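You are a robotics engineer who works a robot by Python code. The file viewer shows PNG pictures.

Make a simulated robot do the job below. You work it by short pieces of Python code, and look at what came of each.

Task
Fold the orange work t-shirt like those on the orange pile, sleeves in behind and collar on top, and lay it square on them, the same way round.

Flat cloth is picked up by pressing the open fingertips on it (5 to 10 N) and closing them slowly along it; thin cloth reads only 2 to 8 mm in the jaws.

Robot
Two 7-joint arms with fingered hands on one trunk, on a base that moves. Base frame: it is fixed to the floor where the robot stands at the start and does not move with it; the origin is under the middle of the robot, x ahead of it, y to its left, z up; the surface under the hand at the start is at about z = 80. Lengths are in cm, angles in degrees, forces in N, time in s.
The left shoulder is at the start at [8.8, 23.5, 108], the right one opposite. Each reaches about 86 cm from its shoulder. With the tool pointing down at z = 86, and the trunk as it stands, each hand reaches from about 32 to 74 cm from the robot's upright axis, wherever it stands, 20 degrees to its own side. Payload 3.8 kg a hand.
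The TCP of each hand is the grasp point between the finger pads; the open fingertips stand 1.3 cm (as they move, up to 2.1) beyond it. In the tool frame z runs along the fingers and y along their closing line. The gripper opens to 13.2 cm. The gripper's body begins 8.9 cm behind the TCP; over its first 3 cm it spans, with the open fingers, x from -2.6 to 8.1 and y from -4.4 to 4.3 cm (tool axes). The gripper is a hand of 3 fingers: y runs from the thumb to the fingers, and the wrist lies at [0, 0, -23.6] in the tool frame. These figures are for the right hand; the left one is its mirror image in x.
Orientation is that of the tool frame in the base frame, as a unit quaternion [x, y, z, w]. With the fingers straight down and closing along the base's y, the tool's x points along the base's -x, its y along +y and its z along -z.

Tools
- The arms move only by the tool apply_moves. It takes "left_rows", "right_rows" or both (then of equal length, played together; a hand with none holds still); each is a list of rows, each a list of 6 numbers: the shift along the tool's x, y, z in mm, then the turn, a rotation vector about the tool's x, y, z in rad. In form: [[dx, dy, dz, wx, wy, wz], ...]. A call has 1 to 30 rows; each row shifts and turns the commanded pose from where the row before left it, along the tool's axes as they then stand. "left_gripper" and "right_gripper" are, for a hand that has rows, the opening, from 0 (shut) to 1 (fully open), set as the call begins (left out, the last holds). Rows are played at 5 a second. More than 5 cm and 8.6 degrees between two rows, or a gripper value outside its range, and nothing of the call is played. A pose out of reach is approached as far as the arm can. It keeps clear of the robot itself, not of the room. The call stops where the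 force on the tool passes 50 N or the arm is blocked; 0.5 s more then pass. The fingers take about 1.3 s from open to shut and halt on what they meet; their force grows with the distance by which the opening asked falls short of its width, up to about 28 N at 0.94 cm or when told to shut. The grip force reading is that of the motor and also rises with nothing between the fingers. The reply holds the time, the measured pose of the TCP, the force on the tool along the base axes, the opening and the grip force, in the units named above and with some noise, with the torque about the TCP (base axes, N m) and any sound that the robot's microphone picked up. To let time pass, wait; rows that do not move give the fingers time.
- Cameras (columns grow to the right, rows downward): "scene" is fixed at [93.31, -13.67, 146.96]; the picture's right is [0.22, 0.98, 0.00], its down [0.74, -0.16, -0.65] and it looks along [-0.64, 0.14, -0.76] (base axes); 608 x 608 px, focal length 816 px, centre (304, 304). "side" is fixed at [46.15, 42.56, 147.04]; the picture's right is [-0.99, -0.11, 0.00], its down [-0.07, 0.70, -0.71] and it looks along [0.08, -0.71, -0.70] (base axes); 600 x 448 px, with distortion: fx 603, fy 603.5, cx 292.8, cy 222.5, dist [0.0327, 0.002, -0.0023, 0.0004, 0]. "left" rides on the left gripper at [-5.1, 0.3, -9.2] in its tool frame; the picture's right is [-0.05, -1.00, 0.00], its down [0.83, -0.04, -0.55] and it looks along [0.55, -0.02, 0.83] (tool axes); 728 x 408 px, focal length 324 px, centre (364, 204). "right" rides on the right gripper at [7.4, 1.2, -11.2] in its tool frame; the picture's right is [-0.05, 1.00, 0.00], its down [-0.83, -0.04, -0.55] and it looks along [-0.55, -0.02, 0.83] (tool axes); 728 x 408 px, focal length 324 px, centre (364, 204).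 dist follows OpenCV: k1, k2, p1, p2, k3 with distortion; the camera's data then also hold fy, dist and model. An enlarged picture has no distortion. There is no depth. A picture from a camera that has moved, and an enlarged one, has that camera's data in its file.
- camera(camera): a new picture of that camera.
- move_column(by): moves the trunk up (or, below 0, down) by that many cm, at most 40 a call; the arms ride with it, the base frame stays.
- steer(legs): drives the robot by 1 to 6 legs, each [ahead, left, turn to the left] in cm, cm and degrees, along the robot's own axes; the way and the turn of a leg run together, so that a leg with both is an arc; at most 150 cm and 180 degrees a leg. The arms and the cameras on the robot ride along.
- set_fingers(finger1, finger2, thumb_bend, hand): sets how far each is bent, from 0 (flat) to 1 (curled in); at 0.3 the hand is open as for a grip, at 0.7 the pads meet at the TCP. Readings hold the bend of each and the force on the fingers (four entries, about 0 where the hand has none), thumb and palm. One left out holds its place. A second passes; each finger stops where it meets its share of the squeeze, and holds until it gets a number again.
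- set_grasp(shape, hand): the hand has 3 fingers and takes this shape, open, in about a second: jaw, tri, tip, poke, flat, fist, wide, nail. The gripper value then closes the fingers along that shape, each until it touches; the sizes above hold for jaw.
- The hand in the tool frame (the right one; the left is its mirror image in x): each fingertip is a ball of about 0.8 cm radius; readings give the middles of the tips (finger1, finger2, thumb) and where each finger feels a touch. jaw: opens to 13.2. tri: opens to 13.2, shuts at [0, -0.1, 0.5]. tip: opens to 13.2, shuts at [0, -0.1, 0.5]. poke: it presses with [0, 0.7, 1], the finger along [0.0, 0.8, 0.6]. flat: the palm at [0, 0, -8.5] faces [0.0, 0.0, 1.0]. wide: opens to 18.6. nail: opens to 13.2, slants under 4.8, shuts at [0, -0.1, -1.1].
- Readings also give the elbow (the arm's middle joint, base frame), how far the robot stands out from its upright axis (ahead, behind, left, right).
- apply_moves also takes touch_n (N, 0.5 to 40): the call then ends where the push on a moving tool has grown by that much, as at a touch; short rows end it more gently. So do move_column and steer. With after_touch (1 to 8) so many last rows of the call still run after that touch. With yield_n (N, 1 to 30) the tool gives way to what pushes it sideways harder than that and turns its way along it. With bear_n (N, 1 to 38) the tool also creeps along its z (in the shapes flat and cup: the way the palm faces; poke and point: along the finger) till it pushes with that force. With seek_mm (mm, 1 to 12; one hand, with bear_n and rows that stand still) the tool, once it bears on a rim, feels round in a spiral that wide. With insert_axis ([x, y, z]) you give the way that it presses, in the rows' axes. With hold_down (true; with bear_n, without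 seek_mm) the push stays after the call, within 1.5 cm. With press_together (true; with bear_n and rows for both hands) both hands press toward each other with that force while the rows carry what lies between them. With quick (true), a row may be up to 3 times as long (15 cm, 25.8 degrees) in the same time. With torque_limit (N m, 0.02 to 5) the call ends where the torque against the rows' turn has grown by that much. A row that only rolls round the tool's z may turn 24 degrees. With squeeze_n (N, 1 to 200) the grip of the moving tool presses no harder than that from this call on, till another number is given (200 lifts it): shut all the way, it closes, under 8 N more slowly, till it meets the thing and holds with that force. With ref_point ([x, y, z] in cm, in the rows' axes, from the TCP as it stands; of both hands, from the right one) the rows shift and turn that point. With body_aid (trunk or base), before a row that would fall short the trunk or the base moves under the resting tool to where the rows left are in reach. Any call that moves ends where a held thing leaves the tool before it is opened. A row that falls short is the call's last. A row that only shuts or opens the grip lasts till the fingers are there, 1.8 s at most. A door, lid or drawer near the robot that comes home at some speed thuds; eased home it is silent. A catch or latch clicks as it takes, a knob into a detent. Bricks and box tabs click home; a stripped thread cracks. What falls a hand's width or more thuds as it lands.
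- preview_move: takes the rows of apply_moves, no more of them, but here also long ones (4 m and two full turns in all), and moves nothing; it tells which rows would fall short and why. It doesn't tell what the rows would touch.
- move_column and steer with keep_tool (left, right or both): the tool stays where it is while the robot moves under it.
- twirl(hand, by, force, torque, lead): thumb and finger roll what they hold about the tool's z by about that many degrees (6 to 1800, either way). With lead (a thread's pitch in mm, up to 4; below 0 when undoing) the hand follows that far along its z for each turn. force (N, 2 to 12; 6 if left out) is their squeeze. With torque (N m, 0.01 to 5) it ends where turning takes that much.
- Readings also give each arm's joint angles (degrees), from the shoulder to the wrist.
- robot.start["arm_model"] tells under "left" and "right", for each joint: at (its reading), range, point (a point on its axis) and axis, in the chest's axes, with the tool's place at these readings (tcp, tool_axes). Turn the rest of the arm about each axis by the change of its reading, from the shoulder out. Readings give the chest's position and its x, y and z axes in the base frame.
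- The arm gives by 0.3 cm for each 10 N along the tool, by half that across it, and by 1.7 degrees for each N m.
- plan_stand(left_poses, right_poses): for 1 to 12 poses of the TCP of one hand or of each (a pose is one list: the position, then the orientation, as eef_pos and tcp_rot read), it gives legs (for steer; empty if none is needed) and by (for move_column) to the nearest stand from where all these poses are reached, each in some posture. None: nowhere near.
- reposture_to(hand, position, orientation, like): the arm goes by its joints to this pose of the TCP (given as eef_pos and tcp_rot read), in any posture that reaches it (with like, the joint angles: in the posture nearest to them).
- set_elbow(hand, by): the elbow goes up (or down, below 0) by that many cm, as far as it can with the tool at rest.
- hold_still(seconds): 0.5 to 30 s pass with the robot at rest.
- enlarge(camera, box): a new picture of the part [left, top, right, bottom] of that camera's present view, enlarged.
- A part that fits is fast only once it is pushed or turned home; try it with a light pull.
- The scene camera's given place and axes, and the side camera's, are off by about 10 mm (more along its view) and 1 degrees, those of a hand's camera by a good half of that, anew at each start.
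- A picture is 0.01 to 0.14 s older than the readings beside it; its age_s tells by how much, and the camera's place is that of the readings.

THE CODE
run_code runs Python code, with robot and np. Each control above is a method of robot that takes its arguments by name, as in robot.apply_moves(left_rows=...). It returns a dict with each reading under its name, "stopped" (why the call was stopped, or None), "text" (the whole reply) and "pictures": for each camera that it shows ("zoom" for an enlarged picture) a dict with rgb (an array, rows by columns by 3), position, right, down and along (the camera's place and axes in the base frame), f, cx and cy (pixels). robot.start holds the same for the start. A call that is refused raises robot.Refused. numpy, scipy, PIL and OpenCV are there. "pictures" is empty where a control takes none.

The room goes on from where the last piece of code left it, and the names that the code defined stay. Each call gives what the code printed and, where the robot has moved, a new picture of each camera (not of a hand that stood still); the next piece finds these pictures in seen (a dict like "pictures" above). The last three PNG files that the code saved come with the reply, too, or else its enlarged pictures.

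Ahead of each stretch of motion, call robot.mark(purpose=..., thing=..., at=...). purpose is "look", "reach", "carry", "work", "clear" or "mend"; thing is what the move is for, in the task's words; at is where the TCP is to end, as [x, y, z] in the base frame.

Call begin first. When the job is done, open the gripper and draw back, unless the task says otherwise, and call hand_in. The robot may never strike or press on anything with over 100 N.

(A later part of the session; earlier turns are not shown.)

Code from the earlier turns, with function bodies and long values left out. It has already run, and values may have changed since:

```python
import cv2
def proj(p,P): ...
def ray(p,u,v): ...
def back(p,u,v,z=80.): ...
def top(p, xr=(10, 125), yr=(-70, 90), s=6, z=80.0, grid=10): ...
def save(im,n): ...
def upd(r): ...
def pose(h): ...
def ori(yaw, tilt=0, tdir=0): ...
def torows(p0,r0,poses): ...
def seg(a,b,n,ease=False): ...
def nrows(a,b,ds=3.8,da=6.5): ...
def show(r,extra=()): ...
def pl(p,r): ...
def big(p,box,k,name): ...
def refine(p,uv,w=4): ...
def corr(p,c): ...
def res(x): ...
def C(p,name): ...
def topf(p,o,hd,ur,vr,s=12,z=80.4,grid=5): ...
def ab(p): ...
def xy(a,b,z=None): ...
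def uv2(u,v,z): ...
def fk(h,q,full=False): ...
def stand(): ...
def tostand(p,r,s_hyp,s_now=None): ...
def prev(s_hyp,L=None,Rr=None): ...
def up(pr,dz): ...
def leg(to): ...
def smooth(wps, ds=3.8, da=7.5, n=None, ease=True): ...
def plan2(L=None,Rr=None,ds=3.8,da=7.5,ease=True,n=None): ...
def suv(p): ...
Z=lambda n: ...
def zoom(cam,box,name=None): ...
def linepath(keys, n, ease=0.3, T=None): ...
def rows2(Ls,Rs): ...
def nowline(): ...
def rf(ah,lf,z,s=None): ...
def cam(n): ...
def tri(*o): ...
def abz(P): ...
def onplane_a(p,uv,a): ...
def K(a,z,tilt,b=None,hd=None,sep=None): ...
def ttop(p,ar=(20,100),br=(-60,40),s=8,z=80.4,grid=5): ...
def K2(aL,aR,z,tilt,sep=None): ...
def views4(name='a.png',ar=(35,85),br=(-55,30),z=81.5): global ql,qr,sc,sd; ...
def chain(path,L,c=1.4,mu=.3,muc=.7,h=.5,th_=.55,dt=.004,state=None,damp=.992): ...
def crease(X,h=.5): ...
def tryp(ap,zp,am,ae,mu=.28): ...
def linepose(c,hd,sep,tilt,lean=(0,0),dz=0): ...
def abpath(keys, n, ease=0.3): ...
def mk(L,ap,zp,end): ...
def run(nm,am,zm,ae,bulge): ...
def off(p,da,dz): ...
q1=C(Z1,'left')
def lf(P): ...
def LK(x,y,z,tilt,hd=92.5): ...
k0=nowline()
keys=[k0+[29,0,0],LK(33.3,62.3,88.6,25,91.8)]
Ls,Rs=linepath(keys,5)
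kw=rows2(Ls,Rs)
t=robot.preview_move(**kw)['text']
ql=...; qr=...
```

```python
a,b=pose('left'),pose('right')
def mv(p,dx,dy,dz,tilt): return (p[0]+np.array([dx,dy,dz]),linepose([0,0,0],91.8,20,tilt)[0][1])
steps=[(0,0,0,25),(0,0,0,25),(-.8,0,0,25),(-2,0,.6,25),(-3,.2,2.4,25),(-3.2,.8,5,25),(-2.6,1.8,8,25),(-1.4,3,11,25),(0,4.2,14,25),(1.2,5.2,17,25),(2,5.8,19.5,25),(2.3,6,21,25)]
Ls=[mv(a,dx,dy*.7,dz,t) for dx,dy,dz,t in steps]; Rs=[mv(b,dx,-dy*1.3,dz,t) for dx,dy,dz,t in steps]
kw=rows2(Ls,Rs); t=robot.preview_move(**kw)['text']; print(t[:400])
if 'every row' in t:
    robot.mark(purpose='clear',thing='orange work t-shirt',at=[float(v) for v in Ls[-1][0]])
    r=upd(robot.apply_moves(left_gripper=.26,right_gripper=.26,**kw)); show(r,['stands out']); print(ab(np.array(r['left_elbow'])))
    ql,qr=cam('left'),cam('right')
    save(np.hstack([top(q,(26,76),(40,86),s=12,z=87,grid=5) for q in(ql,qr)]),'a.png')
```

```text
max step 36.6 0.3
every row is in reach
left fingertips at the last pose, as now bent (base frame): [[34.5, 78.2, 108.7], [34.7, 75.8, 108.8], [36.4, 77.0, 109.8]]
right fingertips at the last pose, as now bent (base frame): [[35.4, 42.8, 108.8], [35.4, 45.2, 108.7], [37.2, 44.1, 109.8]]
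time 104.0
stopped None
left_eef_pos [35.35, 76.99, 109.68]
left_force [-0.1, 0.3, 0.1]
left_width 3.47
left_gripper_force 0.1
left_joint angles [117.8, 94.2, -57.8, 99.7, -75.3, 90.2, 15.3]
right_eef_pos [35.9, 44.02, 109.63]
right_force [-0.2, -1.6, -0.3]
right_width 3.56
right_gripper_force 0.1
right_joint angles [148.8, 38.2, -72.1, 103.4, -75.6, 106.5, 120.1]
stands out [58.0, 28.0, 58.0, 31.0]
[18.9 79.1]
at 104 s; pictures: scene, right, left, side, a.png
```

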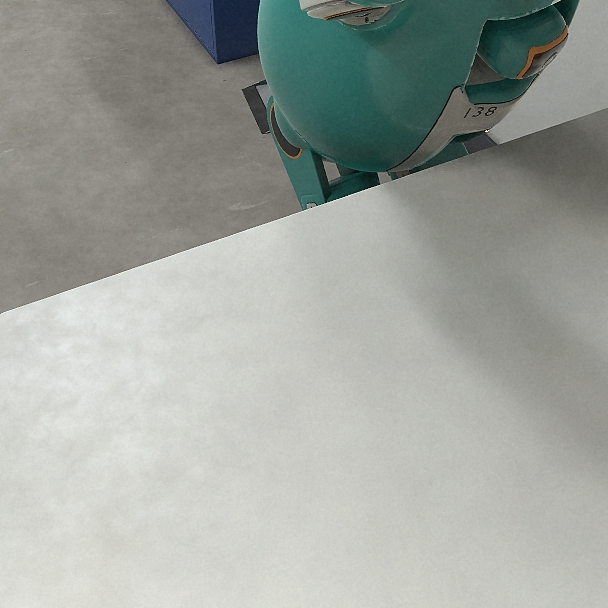

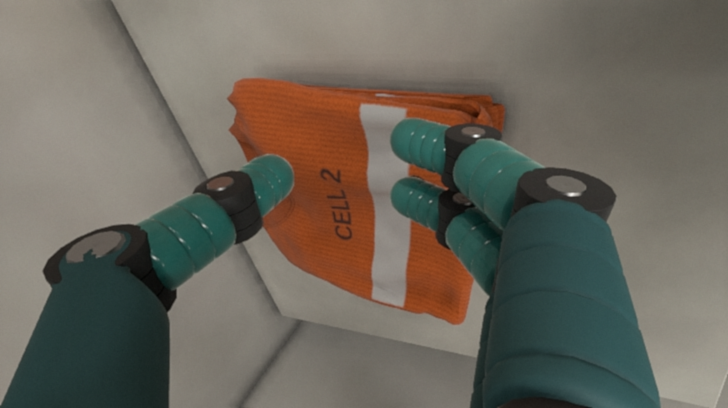

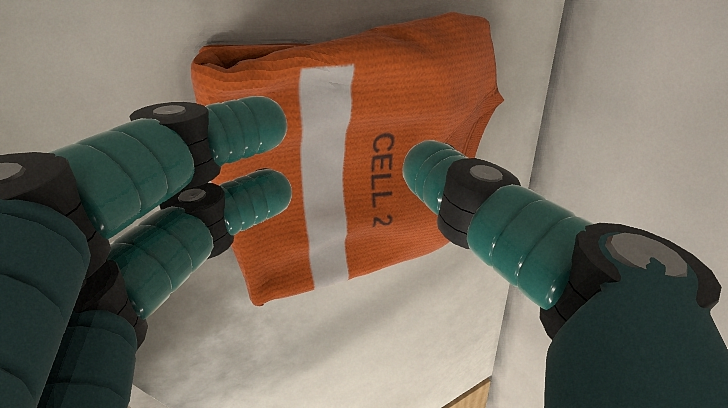

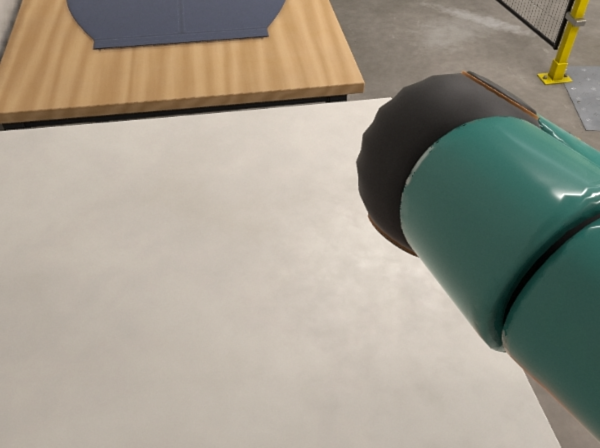

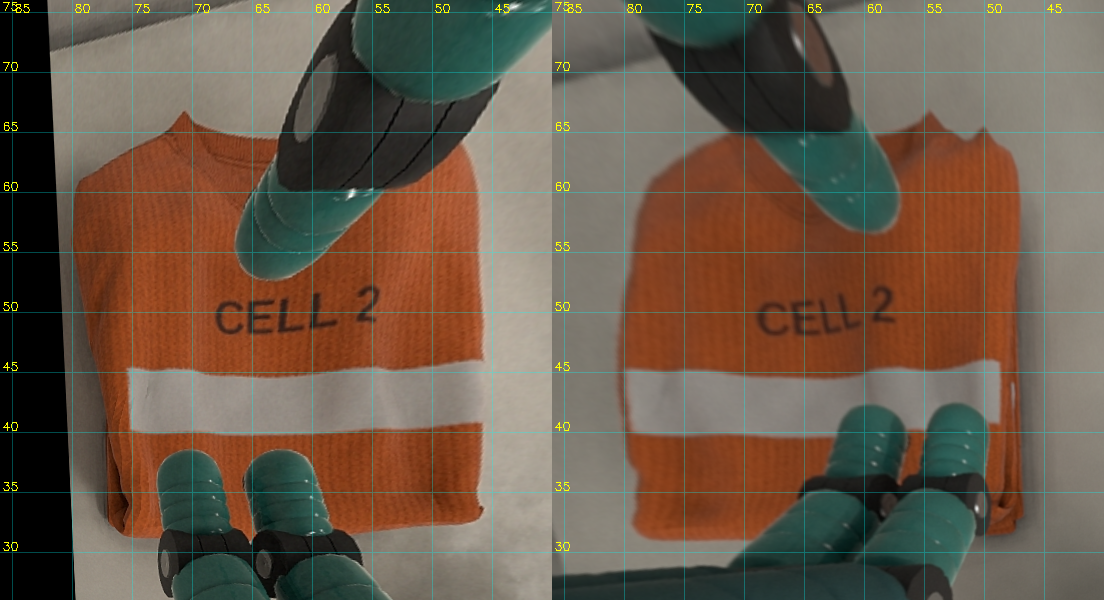

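```python
zl=C(zoom('left',[170,0,530,200],'z1.png'),'left'); zr=C(zoom('right',[205,55,525,235],'z2.png'),'right')
FL,FR=ql,qr
# stereo: height map of the top by plane sweep
zs=np.arange(83,91.01,.25); xr=(28,72);yr=(42,84);s=10
def g(p,z):
    im=cv2.cvtColor(top(p,xr,yr,s,z,0),cv2.COLOR_RGB2GRAY).astype(np.float32); return im
for n,ul,ur in[('stripe L collar',(354,64),(372,298)),('stripe L fold',(301,68),(404,307)),('stripe R collar',(348,279),(360,104)),('C',(374,140),(352,237)),('2',(391,225),(321,172)),('fold R',(254,305),(487,103))]:
    P,e=tri((ql,ul),(qr,ur)); print(n,P.round(1),e)
for z in(85,86,87,88):
    print(z,'L',[back(ql,*uv,z)[:2].round(1).tolist() for uv in[(192,62),(300,45),(400,22),(452,12),(488,20),(503,99)]])
    print(z,'R',[back(qr,*uv,z)[:2].round(1).tolist() for uv in[(243,78),(300,84),(350,90),(229,97),(229,131)]],'Lsil',[back(qr,*uv,z)[:2].round(1).tolist() for uv in[(458,324),(380,303),(300,268),(280,250)]])
```

```text
stripe L collar [44.  76.  89.8] [np.float64(1.0), np.float64(0.6)]
stripe L fold [39.2 75.8 89.6] [np.float64(2.2), np.float64(1.3)]
stripe R collar [45.  48.1 88.9] [np.float64(0.0), np.float64(0.1)]
C [47.9 67.6 87.4] [np.float64(0.5), np.float64(0.4)]
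2 [50.3 56.6 89.5] [np.float64(0.3), np.float64(0.4)]
fold R [32.8 47.2 87.7] [np.float64(2.1), np.float64(3.0)]
85 L [[31.4, 75.5], [40.7, 76.8], [51.1, 78.9], [57.4, 80.0], [62.6, 79.4], [68.8, 70.1]]
85 R [[63.8, 47.7], [54.9, 47.8], [48.1, 48.0], [67.2, 50.5], [69.0, 55.7]] Lsil [[31.8, 81.4], [44.7, 82.9], [60.6, 81.0], [64.5, 78.0]]
86 L [[31.4, 75.7], [40.4, 76.9], [50.5, 79.0], [56.6, 80.0], [61.7, 79.5], [67.6, 70.5]]
86 R [[62.8, 47.4], [54.1, 47.5], [47.6, 47.7], [66.1, 50.1], [67.9, 55.1]] Lsil [[31.8, 80.1], [44.3, 81.6], [59.7, 79.7], [63.5, 76.8]]
87 L [[31.5, 75.8], [40.1, 77.1], [49.9, 79.1], [55.8, 80.1], [60.7, 79.5], [66.5, 70.8]]
87 R [[61.8, 47.1], [53.4, 47.2], [47.1, 47.4], [65.0, 49.7], [66.7, 54.6]] Lsil [[31.7, 78.8], [43.8, 80.2], [58.8, 78.4], [62.5, 75.5]]
88 L [[31.5, 76.0], [39.9, 77.2], [49.3, 79.1], [55.0, 80.1], [59.8, 79.6], [65.3, 71.2]]
88 R [[60.8, 46.8], [52.7, 46.9], [46.5, 47.1], [63.9, 49.3], [65.5, 54.1]] Lsil [[31.7, 77.5], [43.4, 78.9], [57.9, 77.1], [61.4, 74.3]]
at 104 s; pictures: z1.png, z2.png
```

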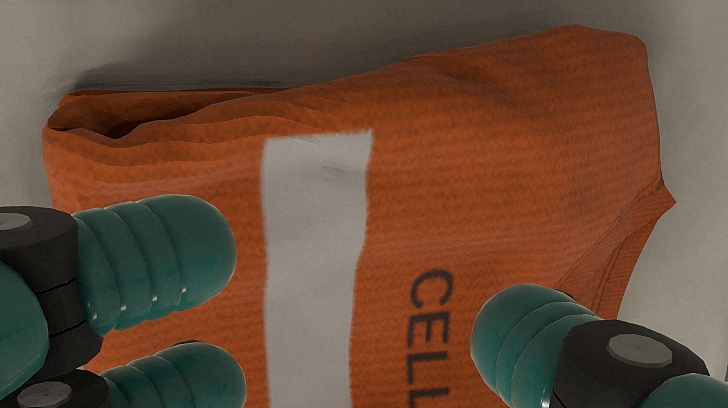

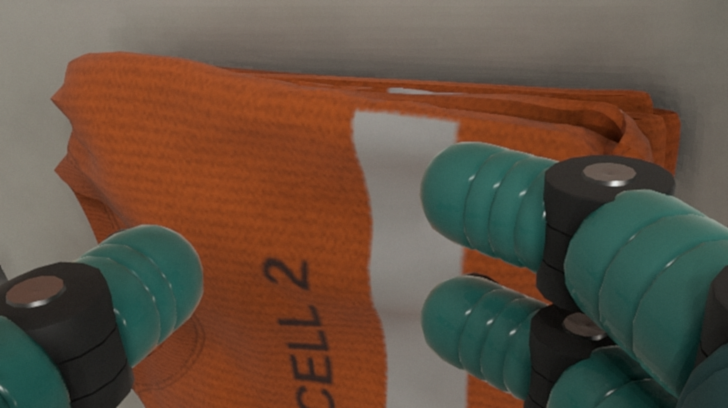

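```python
def mosaic(c,boxes): return [C(zoom(c,b),c) for b in boxes]
ML=mosaic('left',[[180,0,360,101],[340,0,520,101],[180,90,360,191],[340,90,520,191],[200,185,380,286],[340,185,520,286]])
MR=mosaic('right',[[215,65,395,166],[340,65,520,166],[215,155,395,256],[340,155,520,256],[240,240,420,341],[330,240,510,341]])
xr=(28,70);yr=(44,83);s=16
def mtop(M,z):
    out=None
    for p in M:
        im=top(p,xr,yr,s,z,0); m=cv2.erode((im.sum(2)>0).astype(np.uint8),np.ones((3,3)))>0
        out=np.zeros_like(im) if out is None else out; out[m]=im[m]
    return out
def hp(im):
    g=np.log(im[...,0].astype(np.float32)+5); return cv2.GaussianBlur(g,(0,0),1.2)-cv2.GaussianBlur(g,(0,0),6)
def org(im): return ((im[...,0].astype(int)-im[...,1])>-3)&(im.sum(2)>60)
zs=np.arange(83,91.6,.1); sc_=[]
for z in zs:
    A,B=mtop(ML,z),mtop(MR,z); a,b=hp(A).clip(-.05,.05),hp(B).clip(-.05,.05); bl=lambda v:cv2.GaussianBlur(v,(0,0),16)
    m=cv2.erode((org(A)&org(B)).astype(np.uint8),np.ones((9,9))).astype(np.float32)
    sc_.append(bl(a*b*m)/np.sqrt(bl(a*a*m)*bl(b*b*m)+1e-12)*(bl(m)>.5))
sc_=np.array(sc_); H=zs[sc_.argmax(0)]; Q=sc_.max(0)
vis=cv2.applyColorMap(((H-83)/8.5*255).astype(np.uint8),cv2.COLORMAP_JET)[...,::-1].copy(); vis[Q<.25]=0
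for x in range(32,68,4):
    for y in range(48,82,4):
        i,j=int((xr[1]-x)*s),int((yr[1]-y)*s)
        if Q[i,j]>.25: cv2.putText(vis,'%.1f'%H[i,j],(j-16,i+4),0,.42,(255,255,255),1)
save(np.hstack([mtop(ML,87.5),vis]),'a.png'); save(mtop(MR,87.5),'b.png'); save(ML[1]['rgb'],'c.png')
```

```text
at 104 s; pictures: a.png, b.png, c.png
```

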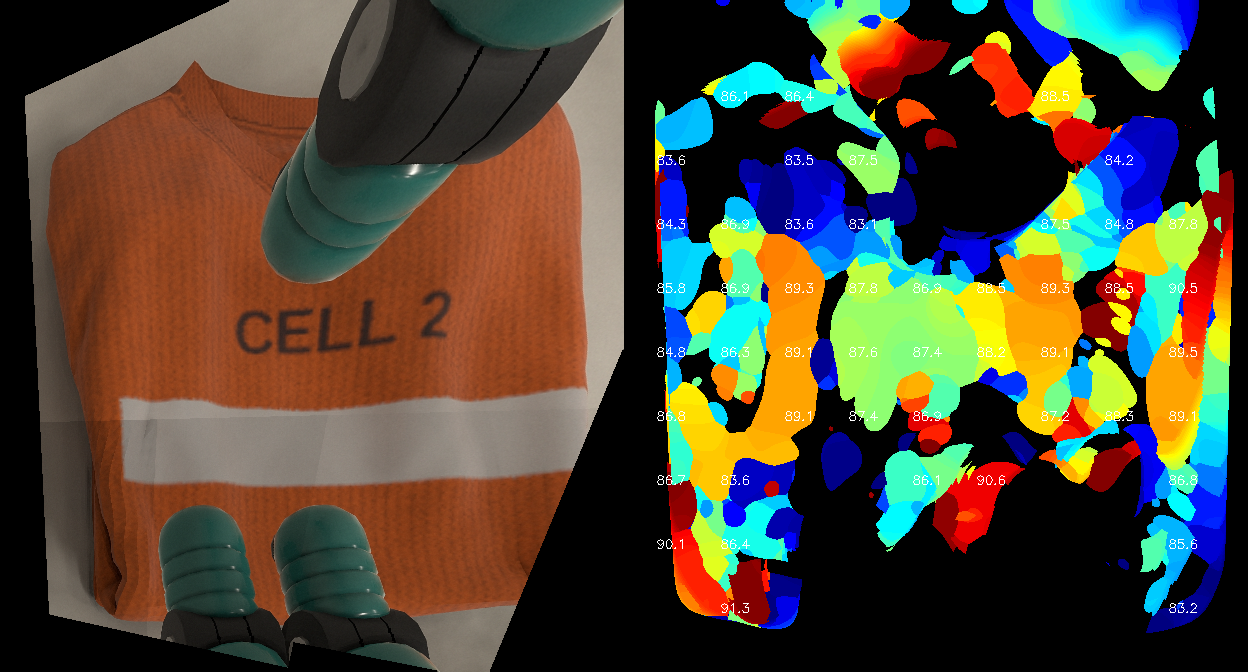

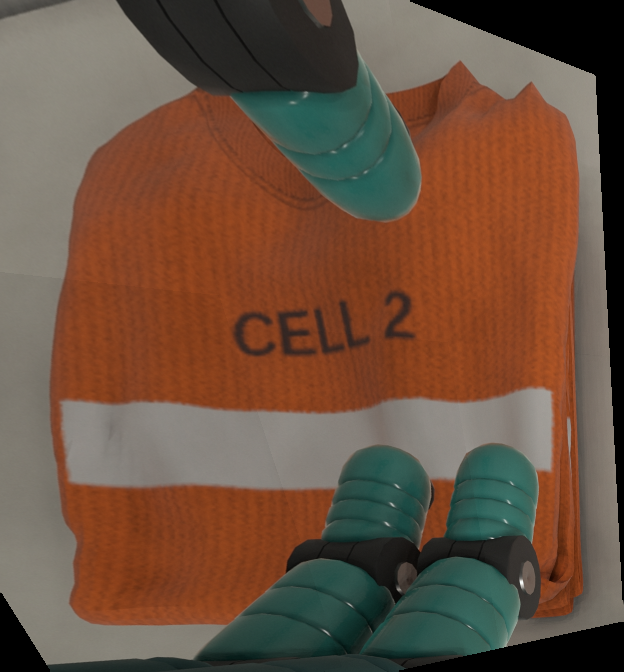

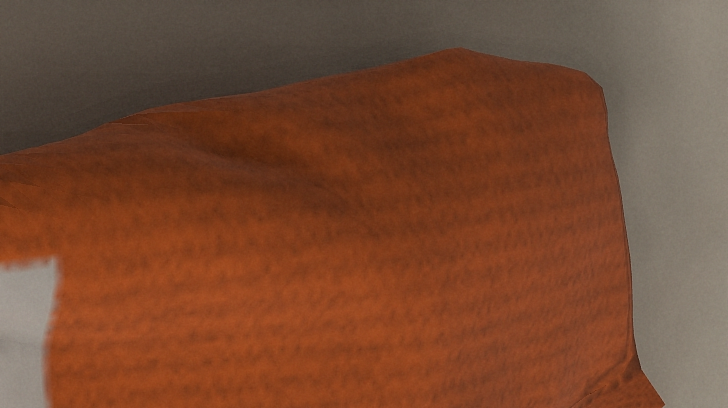

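```python
a,b=pose('left'),pose('right')
kw=plan2([(a[0]+np.array([-2.5,-1,5]),a[1])],[(b[0]+np.array([-2.5,-1,5]),b[1])],ds=1.2)
t=robot.preview_move(**kw)['text']; print(t[:200])
if 'every row' in t:
    robot.mark(purpose='clear',thing='orange work t-shirt',at=[float(v) for v in a[0]+np.array([-2.5,-1,5])])
    r=upd(robot.apply_moves(left_gripper=1,right_gripper=1,**kw)); show(r); print(ab(np.array(r['left_elbow'])))
    zl=C(zoom('left',[190,0,530,320]),'left'); zr=C(zoom('right',[200,60,540,345]),'right')
    def outl(im,s=13):
        pts=np.array([(32.2,48.8),(64.5,48.9),(66.8,53.5),(66,62),(67,69),(64,76.8),(32.2,76)])
        cv2.polylines(im,[np.array([((86-y)*s,(76-x)*s) for x,y in pts],np.int32)],True,(0,255,0),1); return im
    save(np.hstack([outl(top(q,(26,76),(40,86),s=13,z=87.5,grid=0)) for q in(zl,zr)]),'a.png')
    zz=C(zoom('right',[340,80,520,181],'z1.png'),'right'); zoom('left',[380,20,540,260],'z2.png')
```

```text
every row is in reach
left fingertips at the last pose, as now bent (base frame): [[30.8, 77.1, 113.0], [30.7, 74.7, 113.1], [35.4, 76.0, 115.3]]
right fingertips at the last pose, as now bent (base f
time 105.6
stopped None
left_eef_pos [32.83, 75.91, 114.59]
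left_force [0.0, 0.2, 0.4]
left_width 13.13
left_gripper_force 0.2
left_joint angles [123.0, 94.1, -54.3, 98.2, -72.9, 98.4, 16.9]
right_eef_pos [33.41, 42.98, 114.63]
right_force [-0.5, -1.7, -0.9]
right_width 13.18
right_gripper_force 0.1
right_joint angles [154.0, 37.8, -68.8, 99.8, -70.2, 111.1, 119.9]
[18.7 78.7]
at 106 s; pictures: scene, right, left, side, a.png, z1.png, z2.png
```

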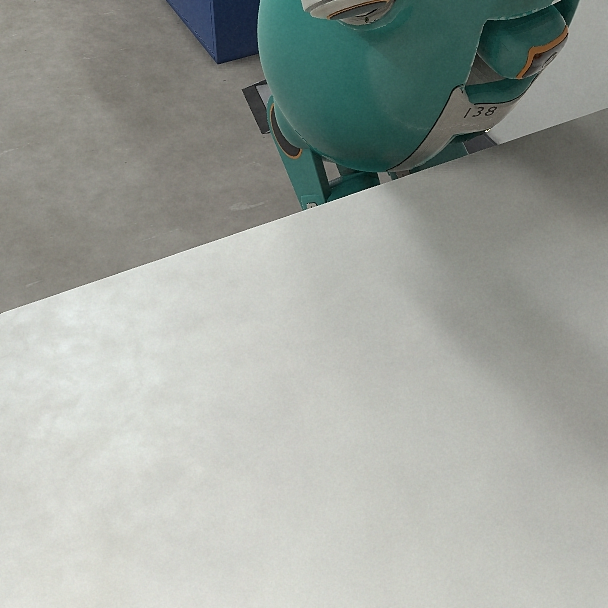

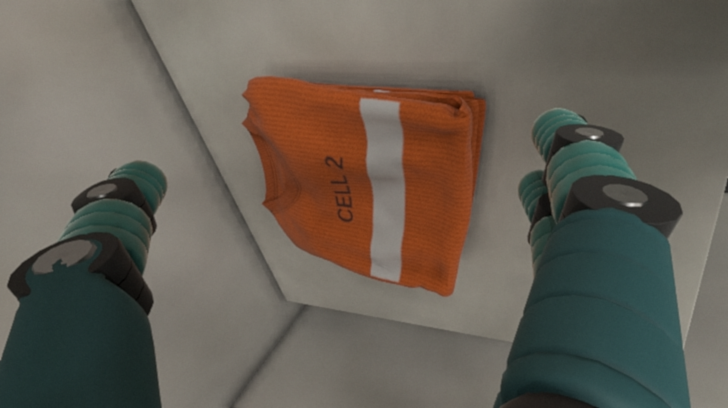

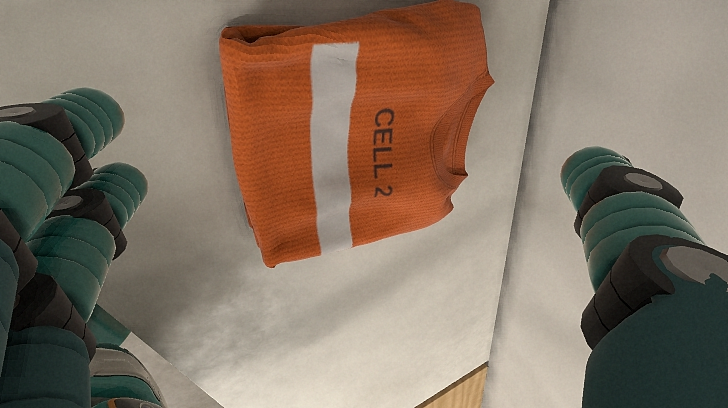

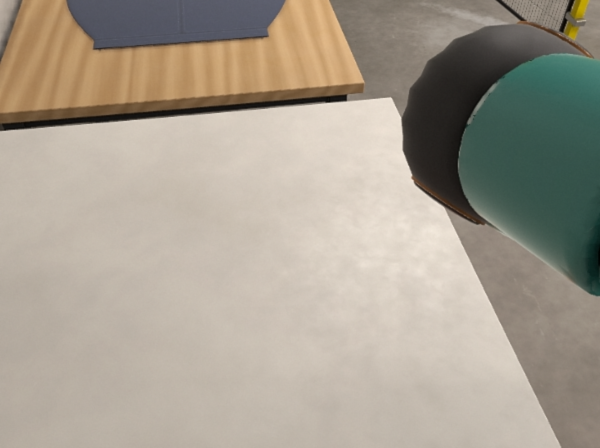

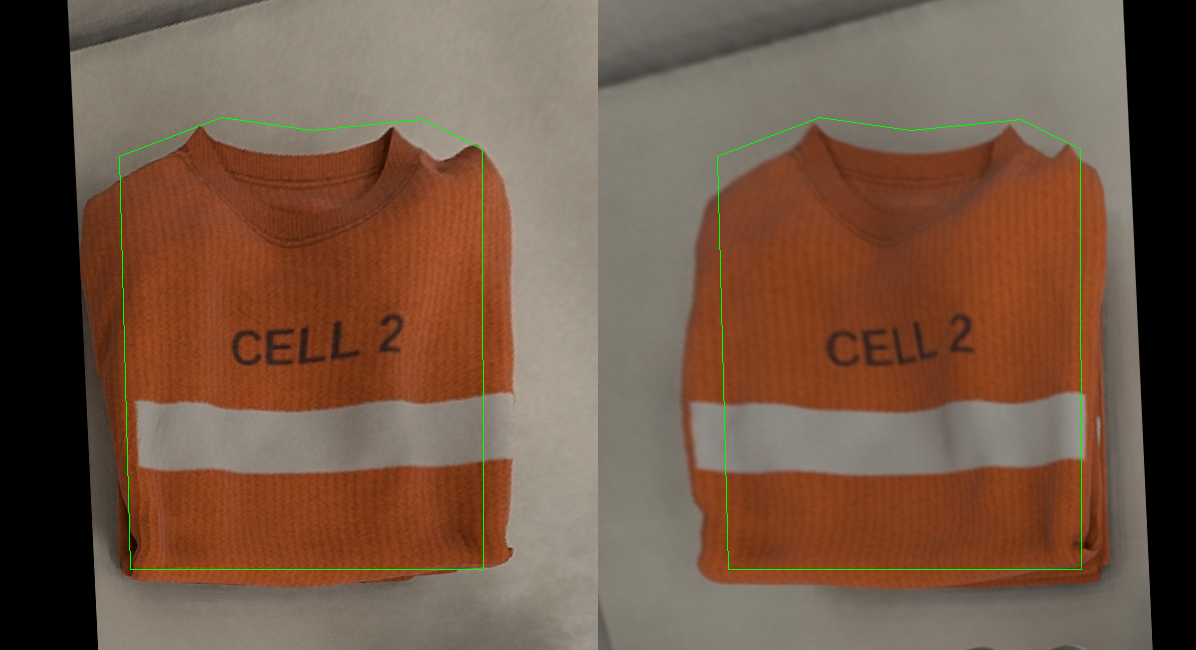

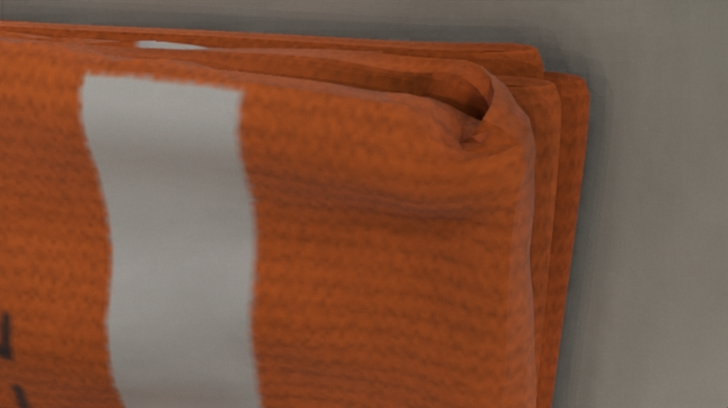

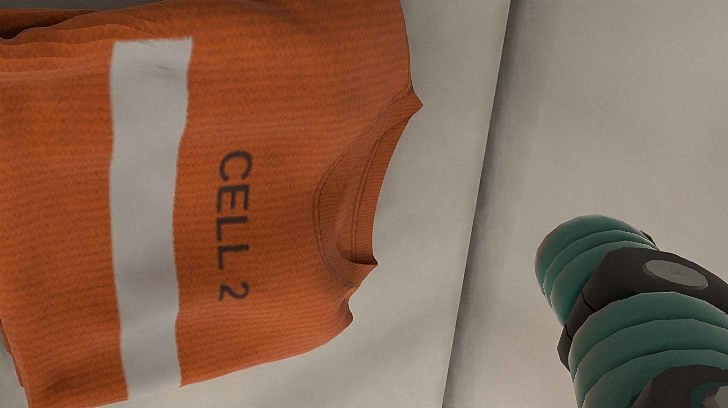

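```python
print('now  ',back(zz,540,47,80.8).round(1),back(zz,588,78,82.5).round(1),back(zz,555,84,84.3).round(1))
print('start',back(q1,578,167,80.8).round(1),back(q1,589,188,84.3).round(1))
```

```text
now   [33.5 48.5 80.8] [31.8 48.8 82.5] [32.5 48.5 84.3]
start [32.8 49.1 80.8] [32.8 48.6 84.3]
at 106 s; pictures: none, as the robot has not moved
```

Request:
hand_in()

```text
Handed in.
```

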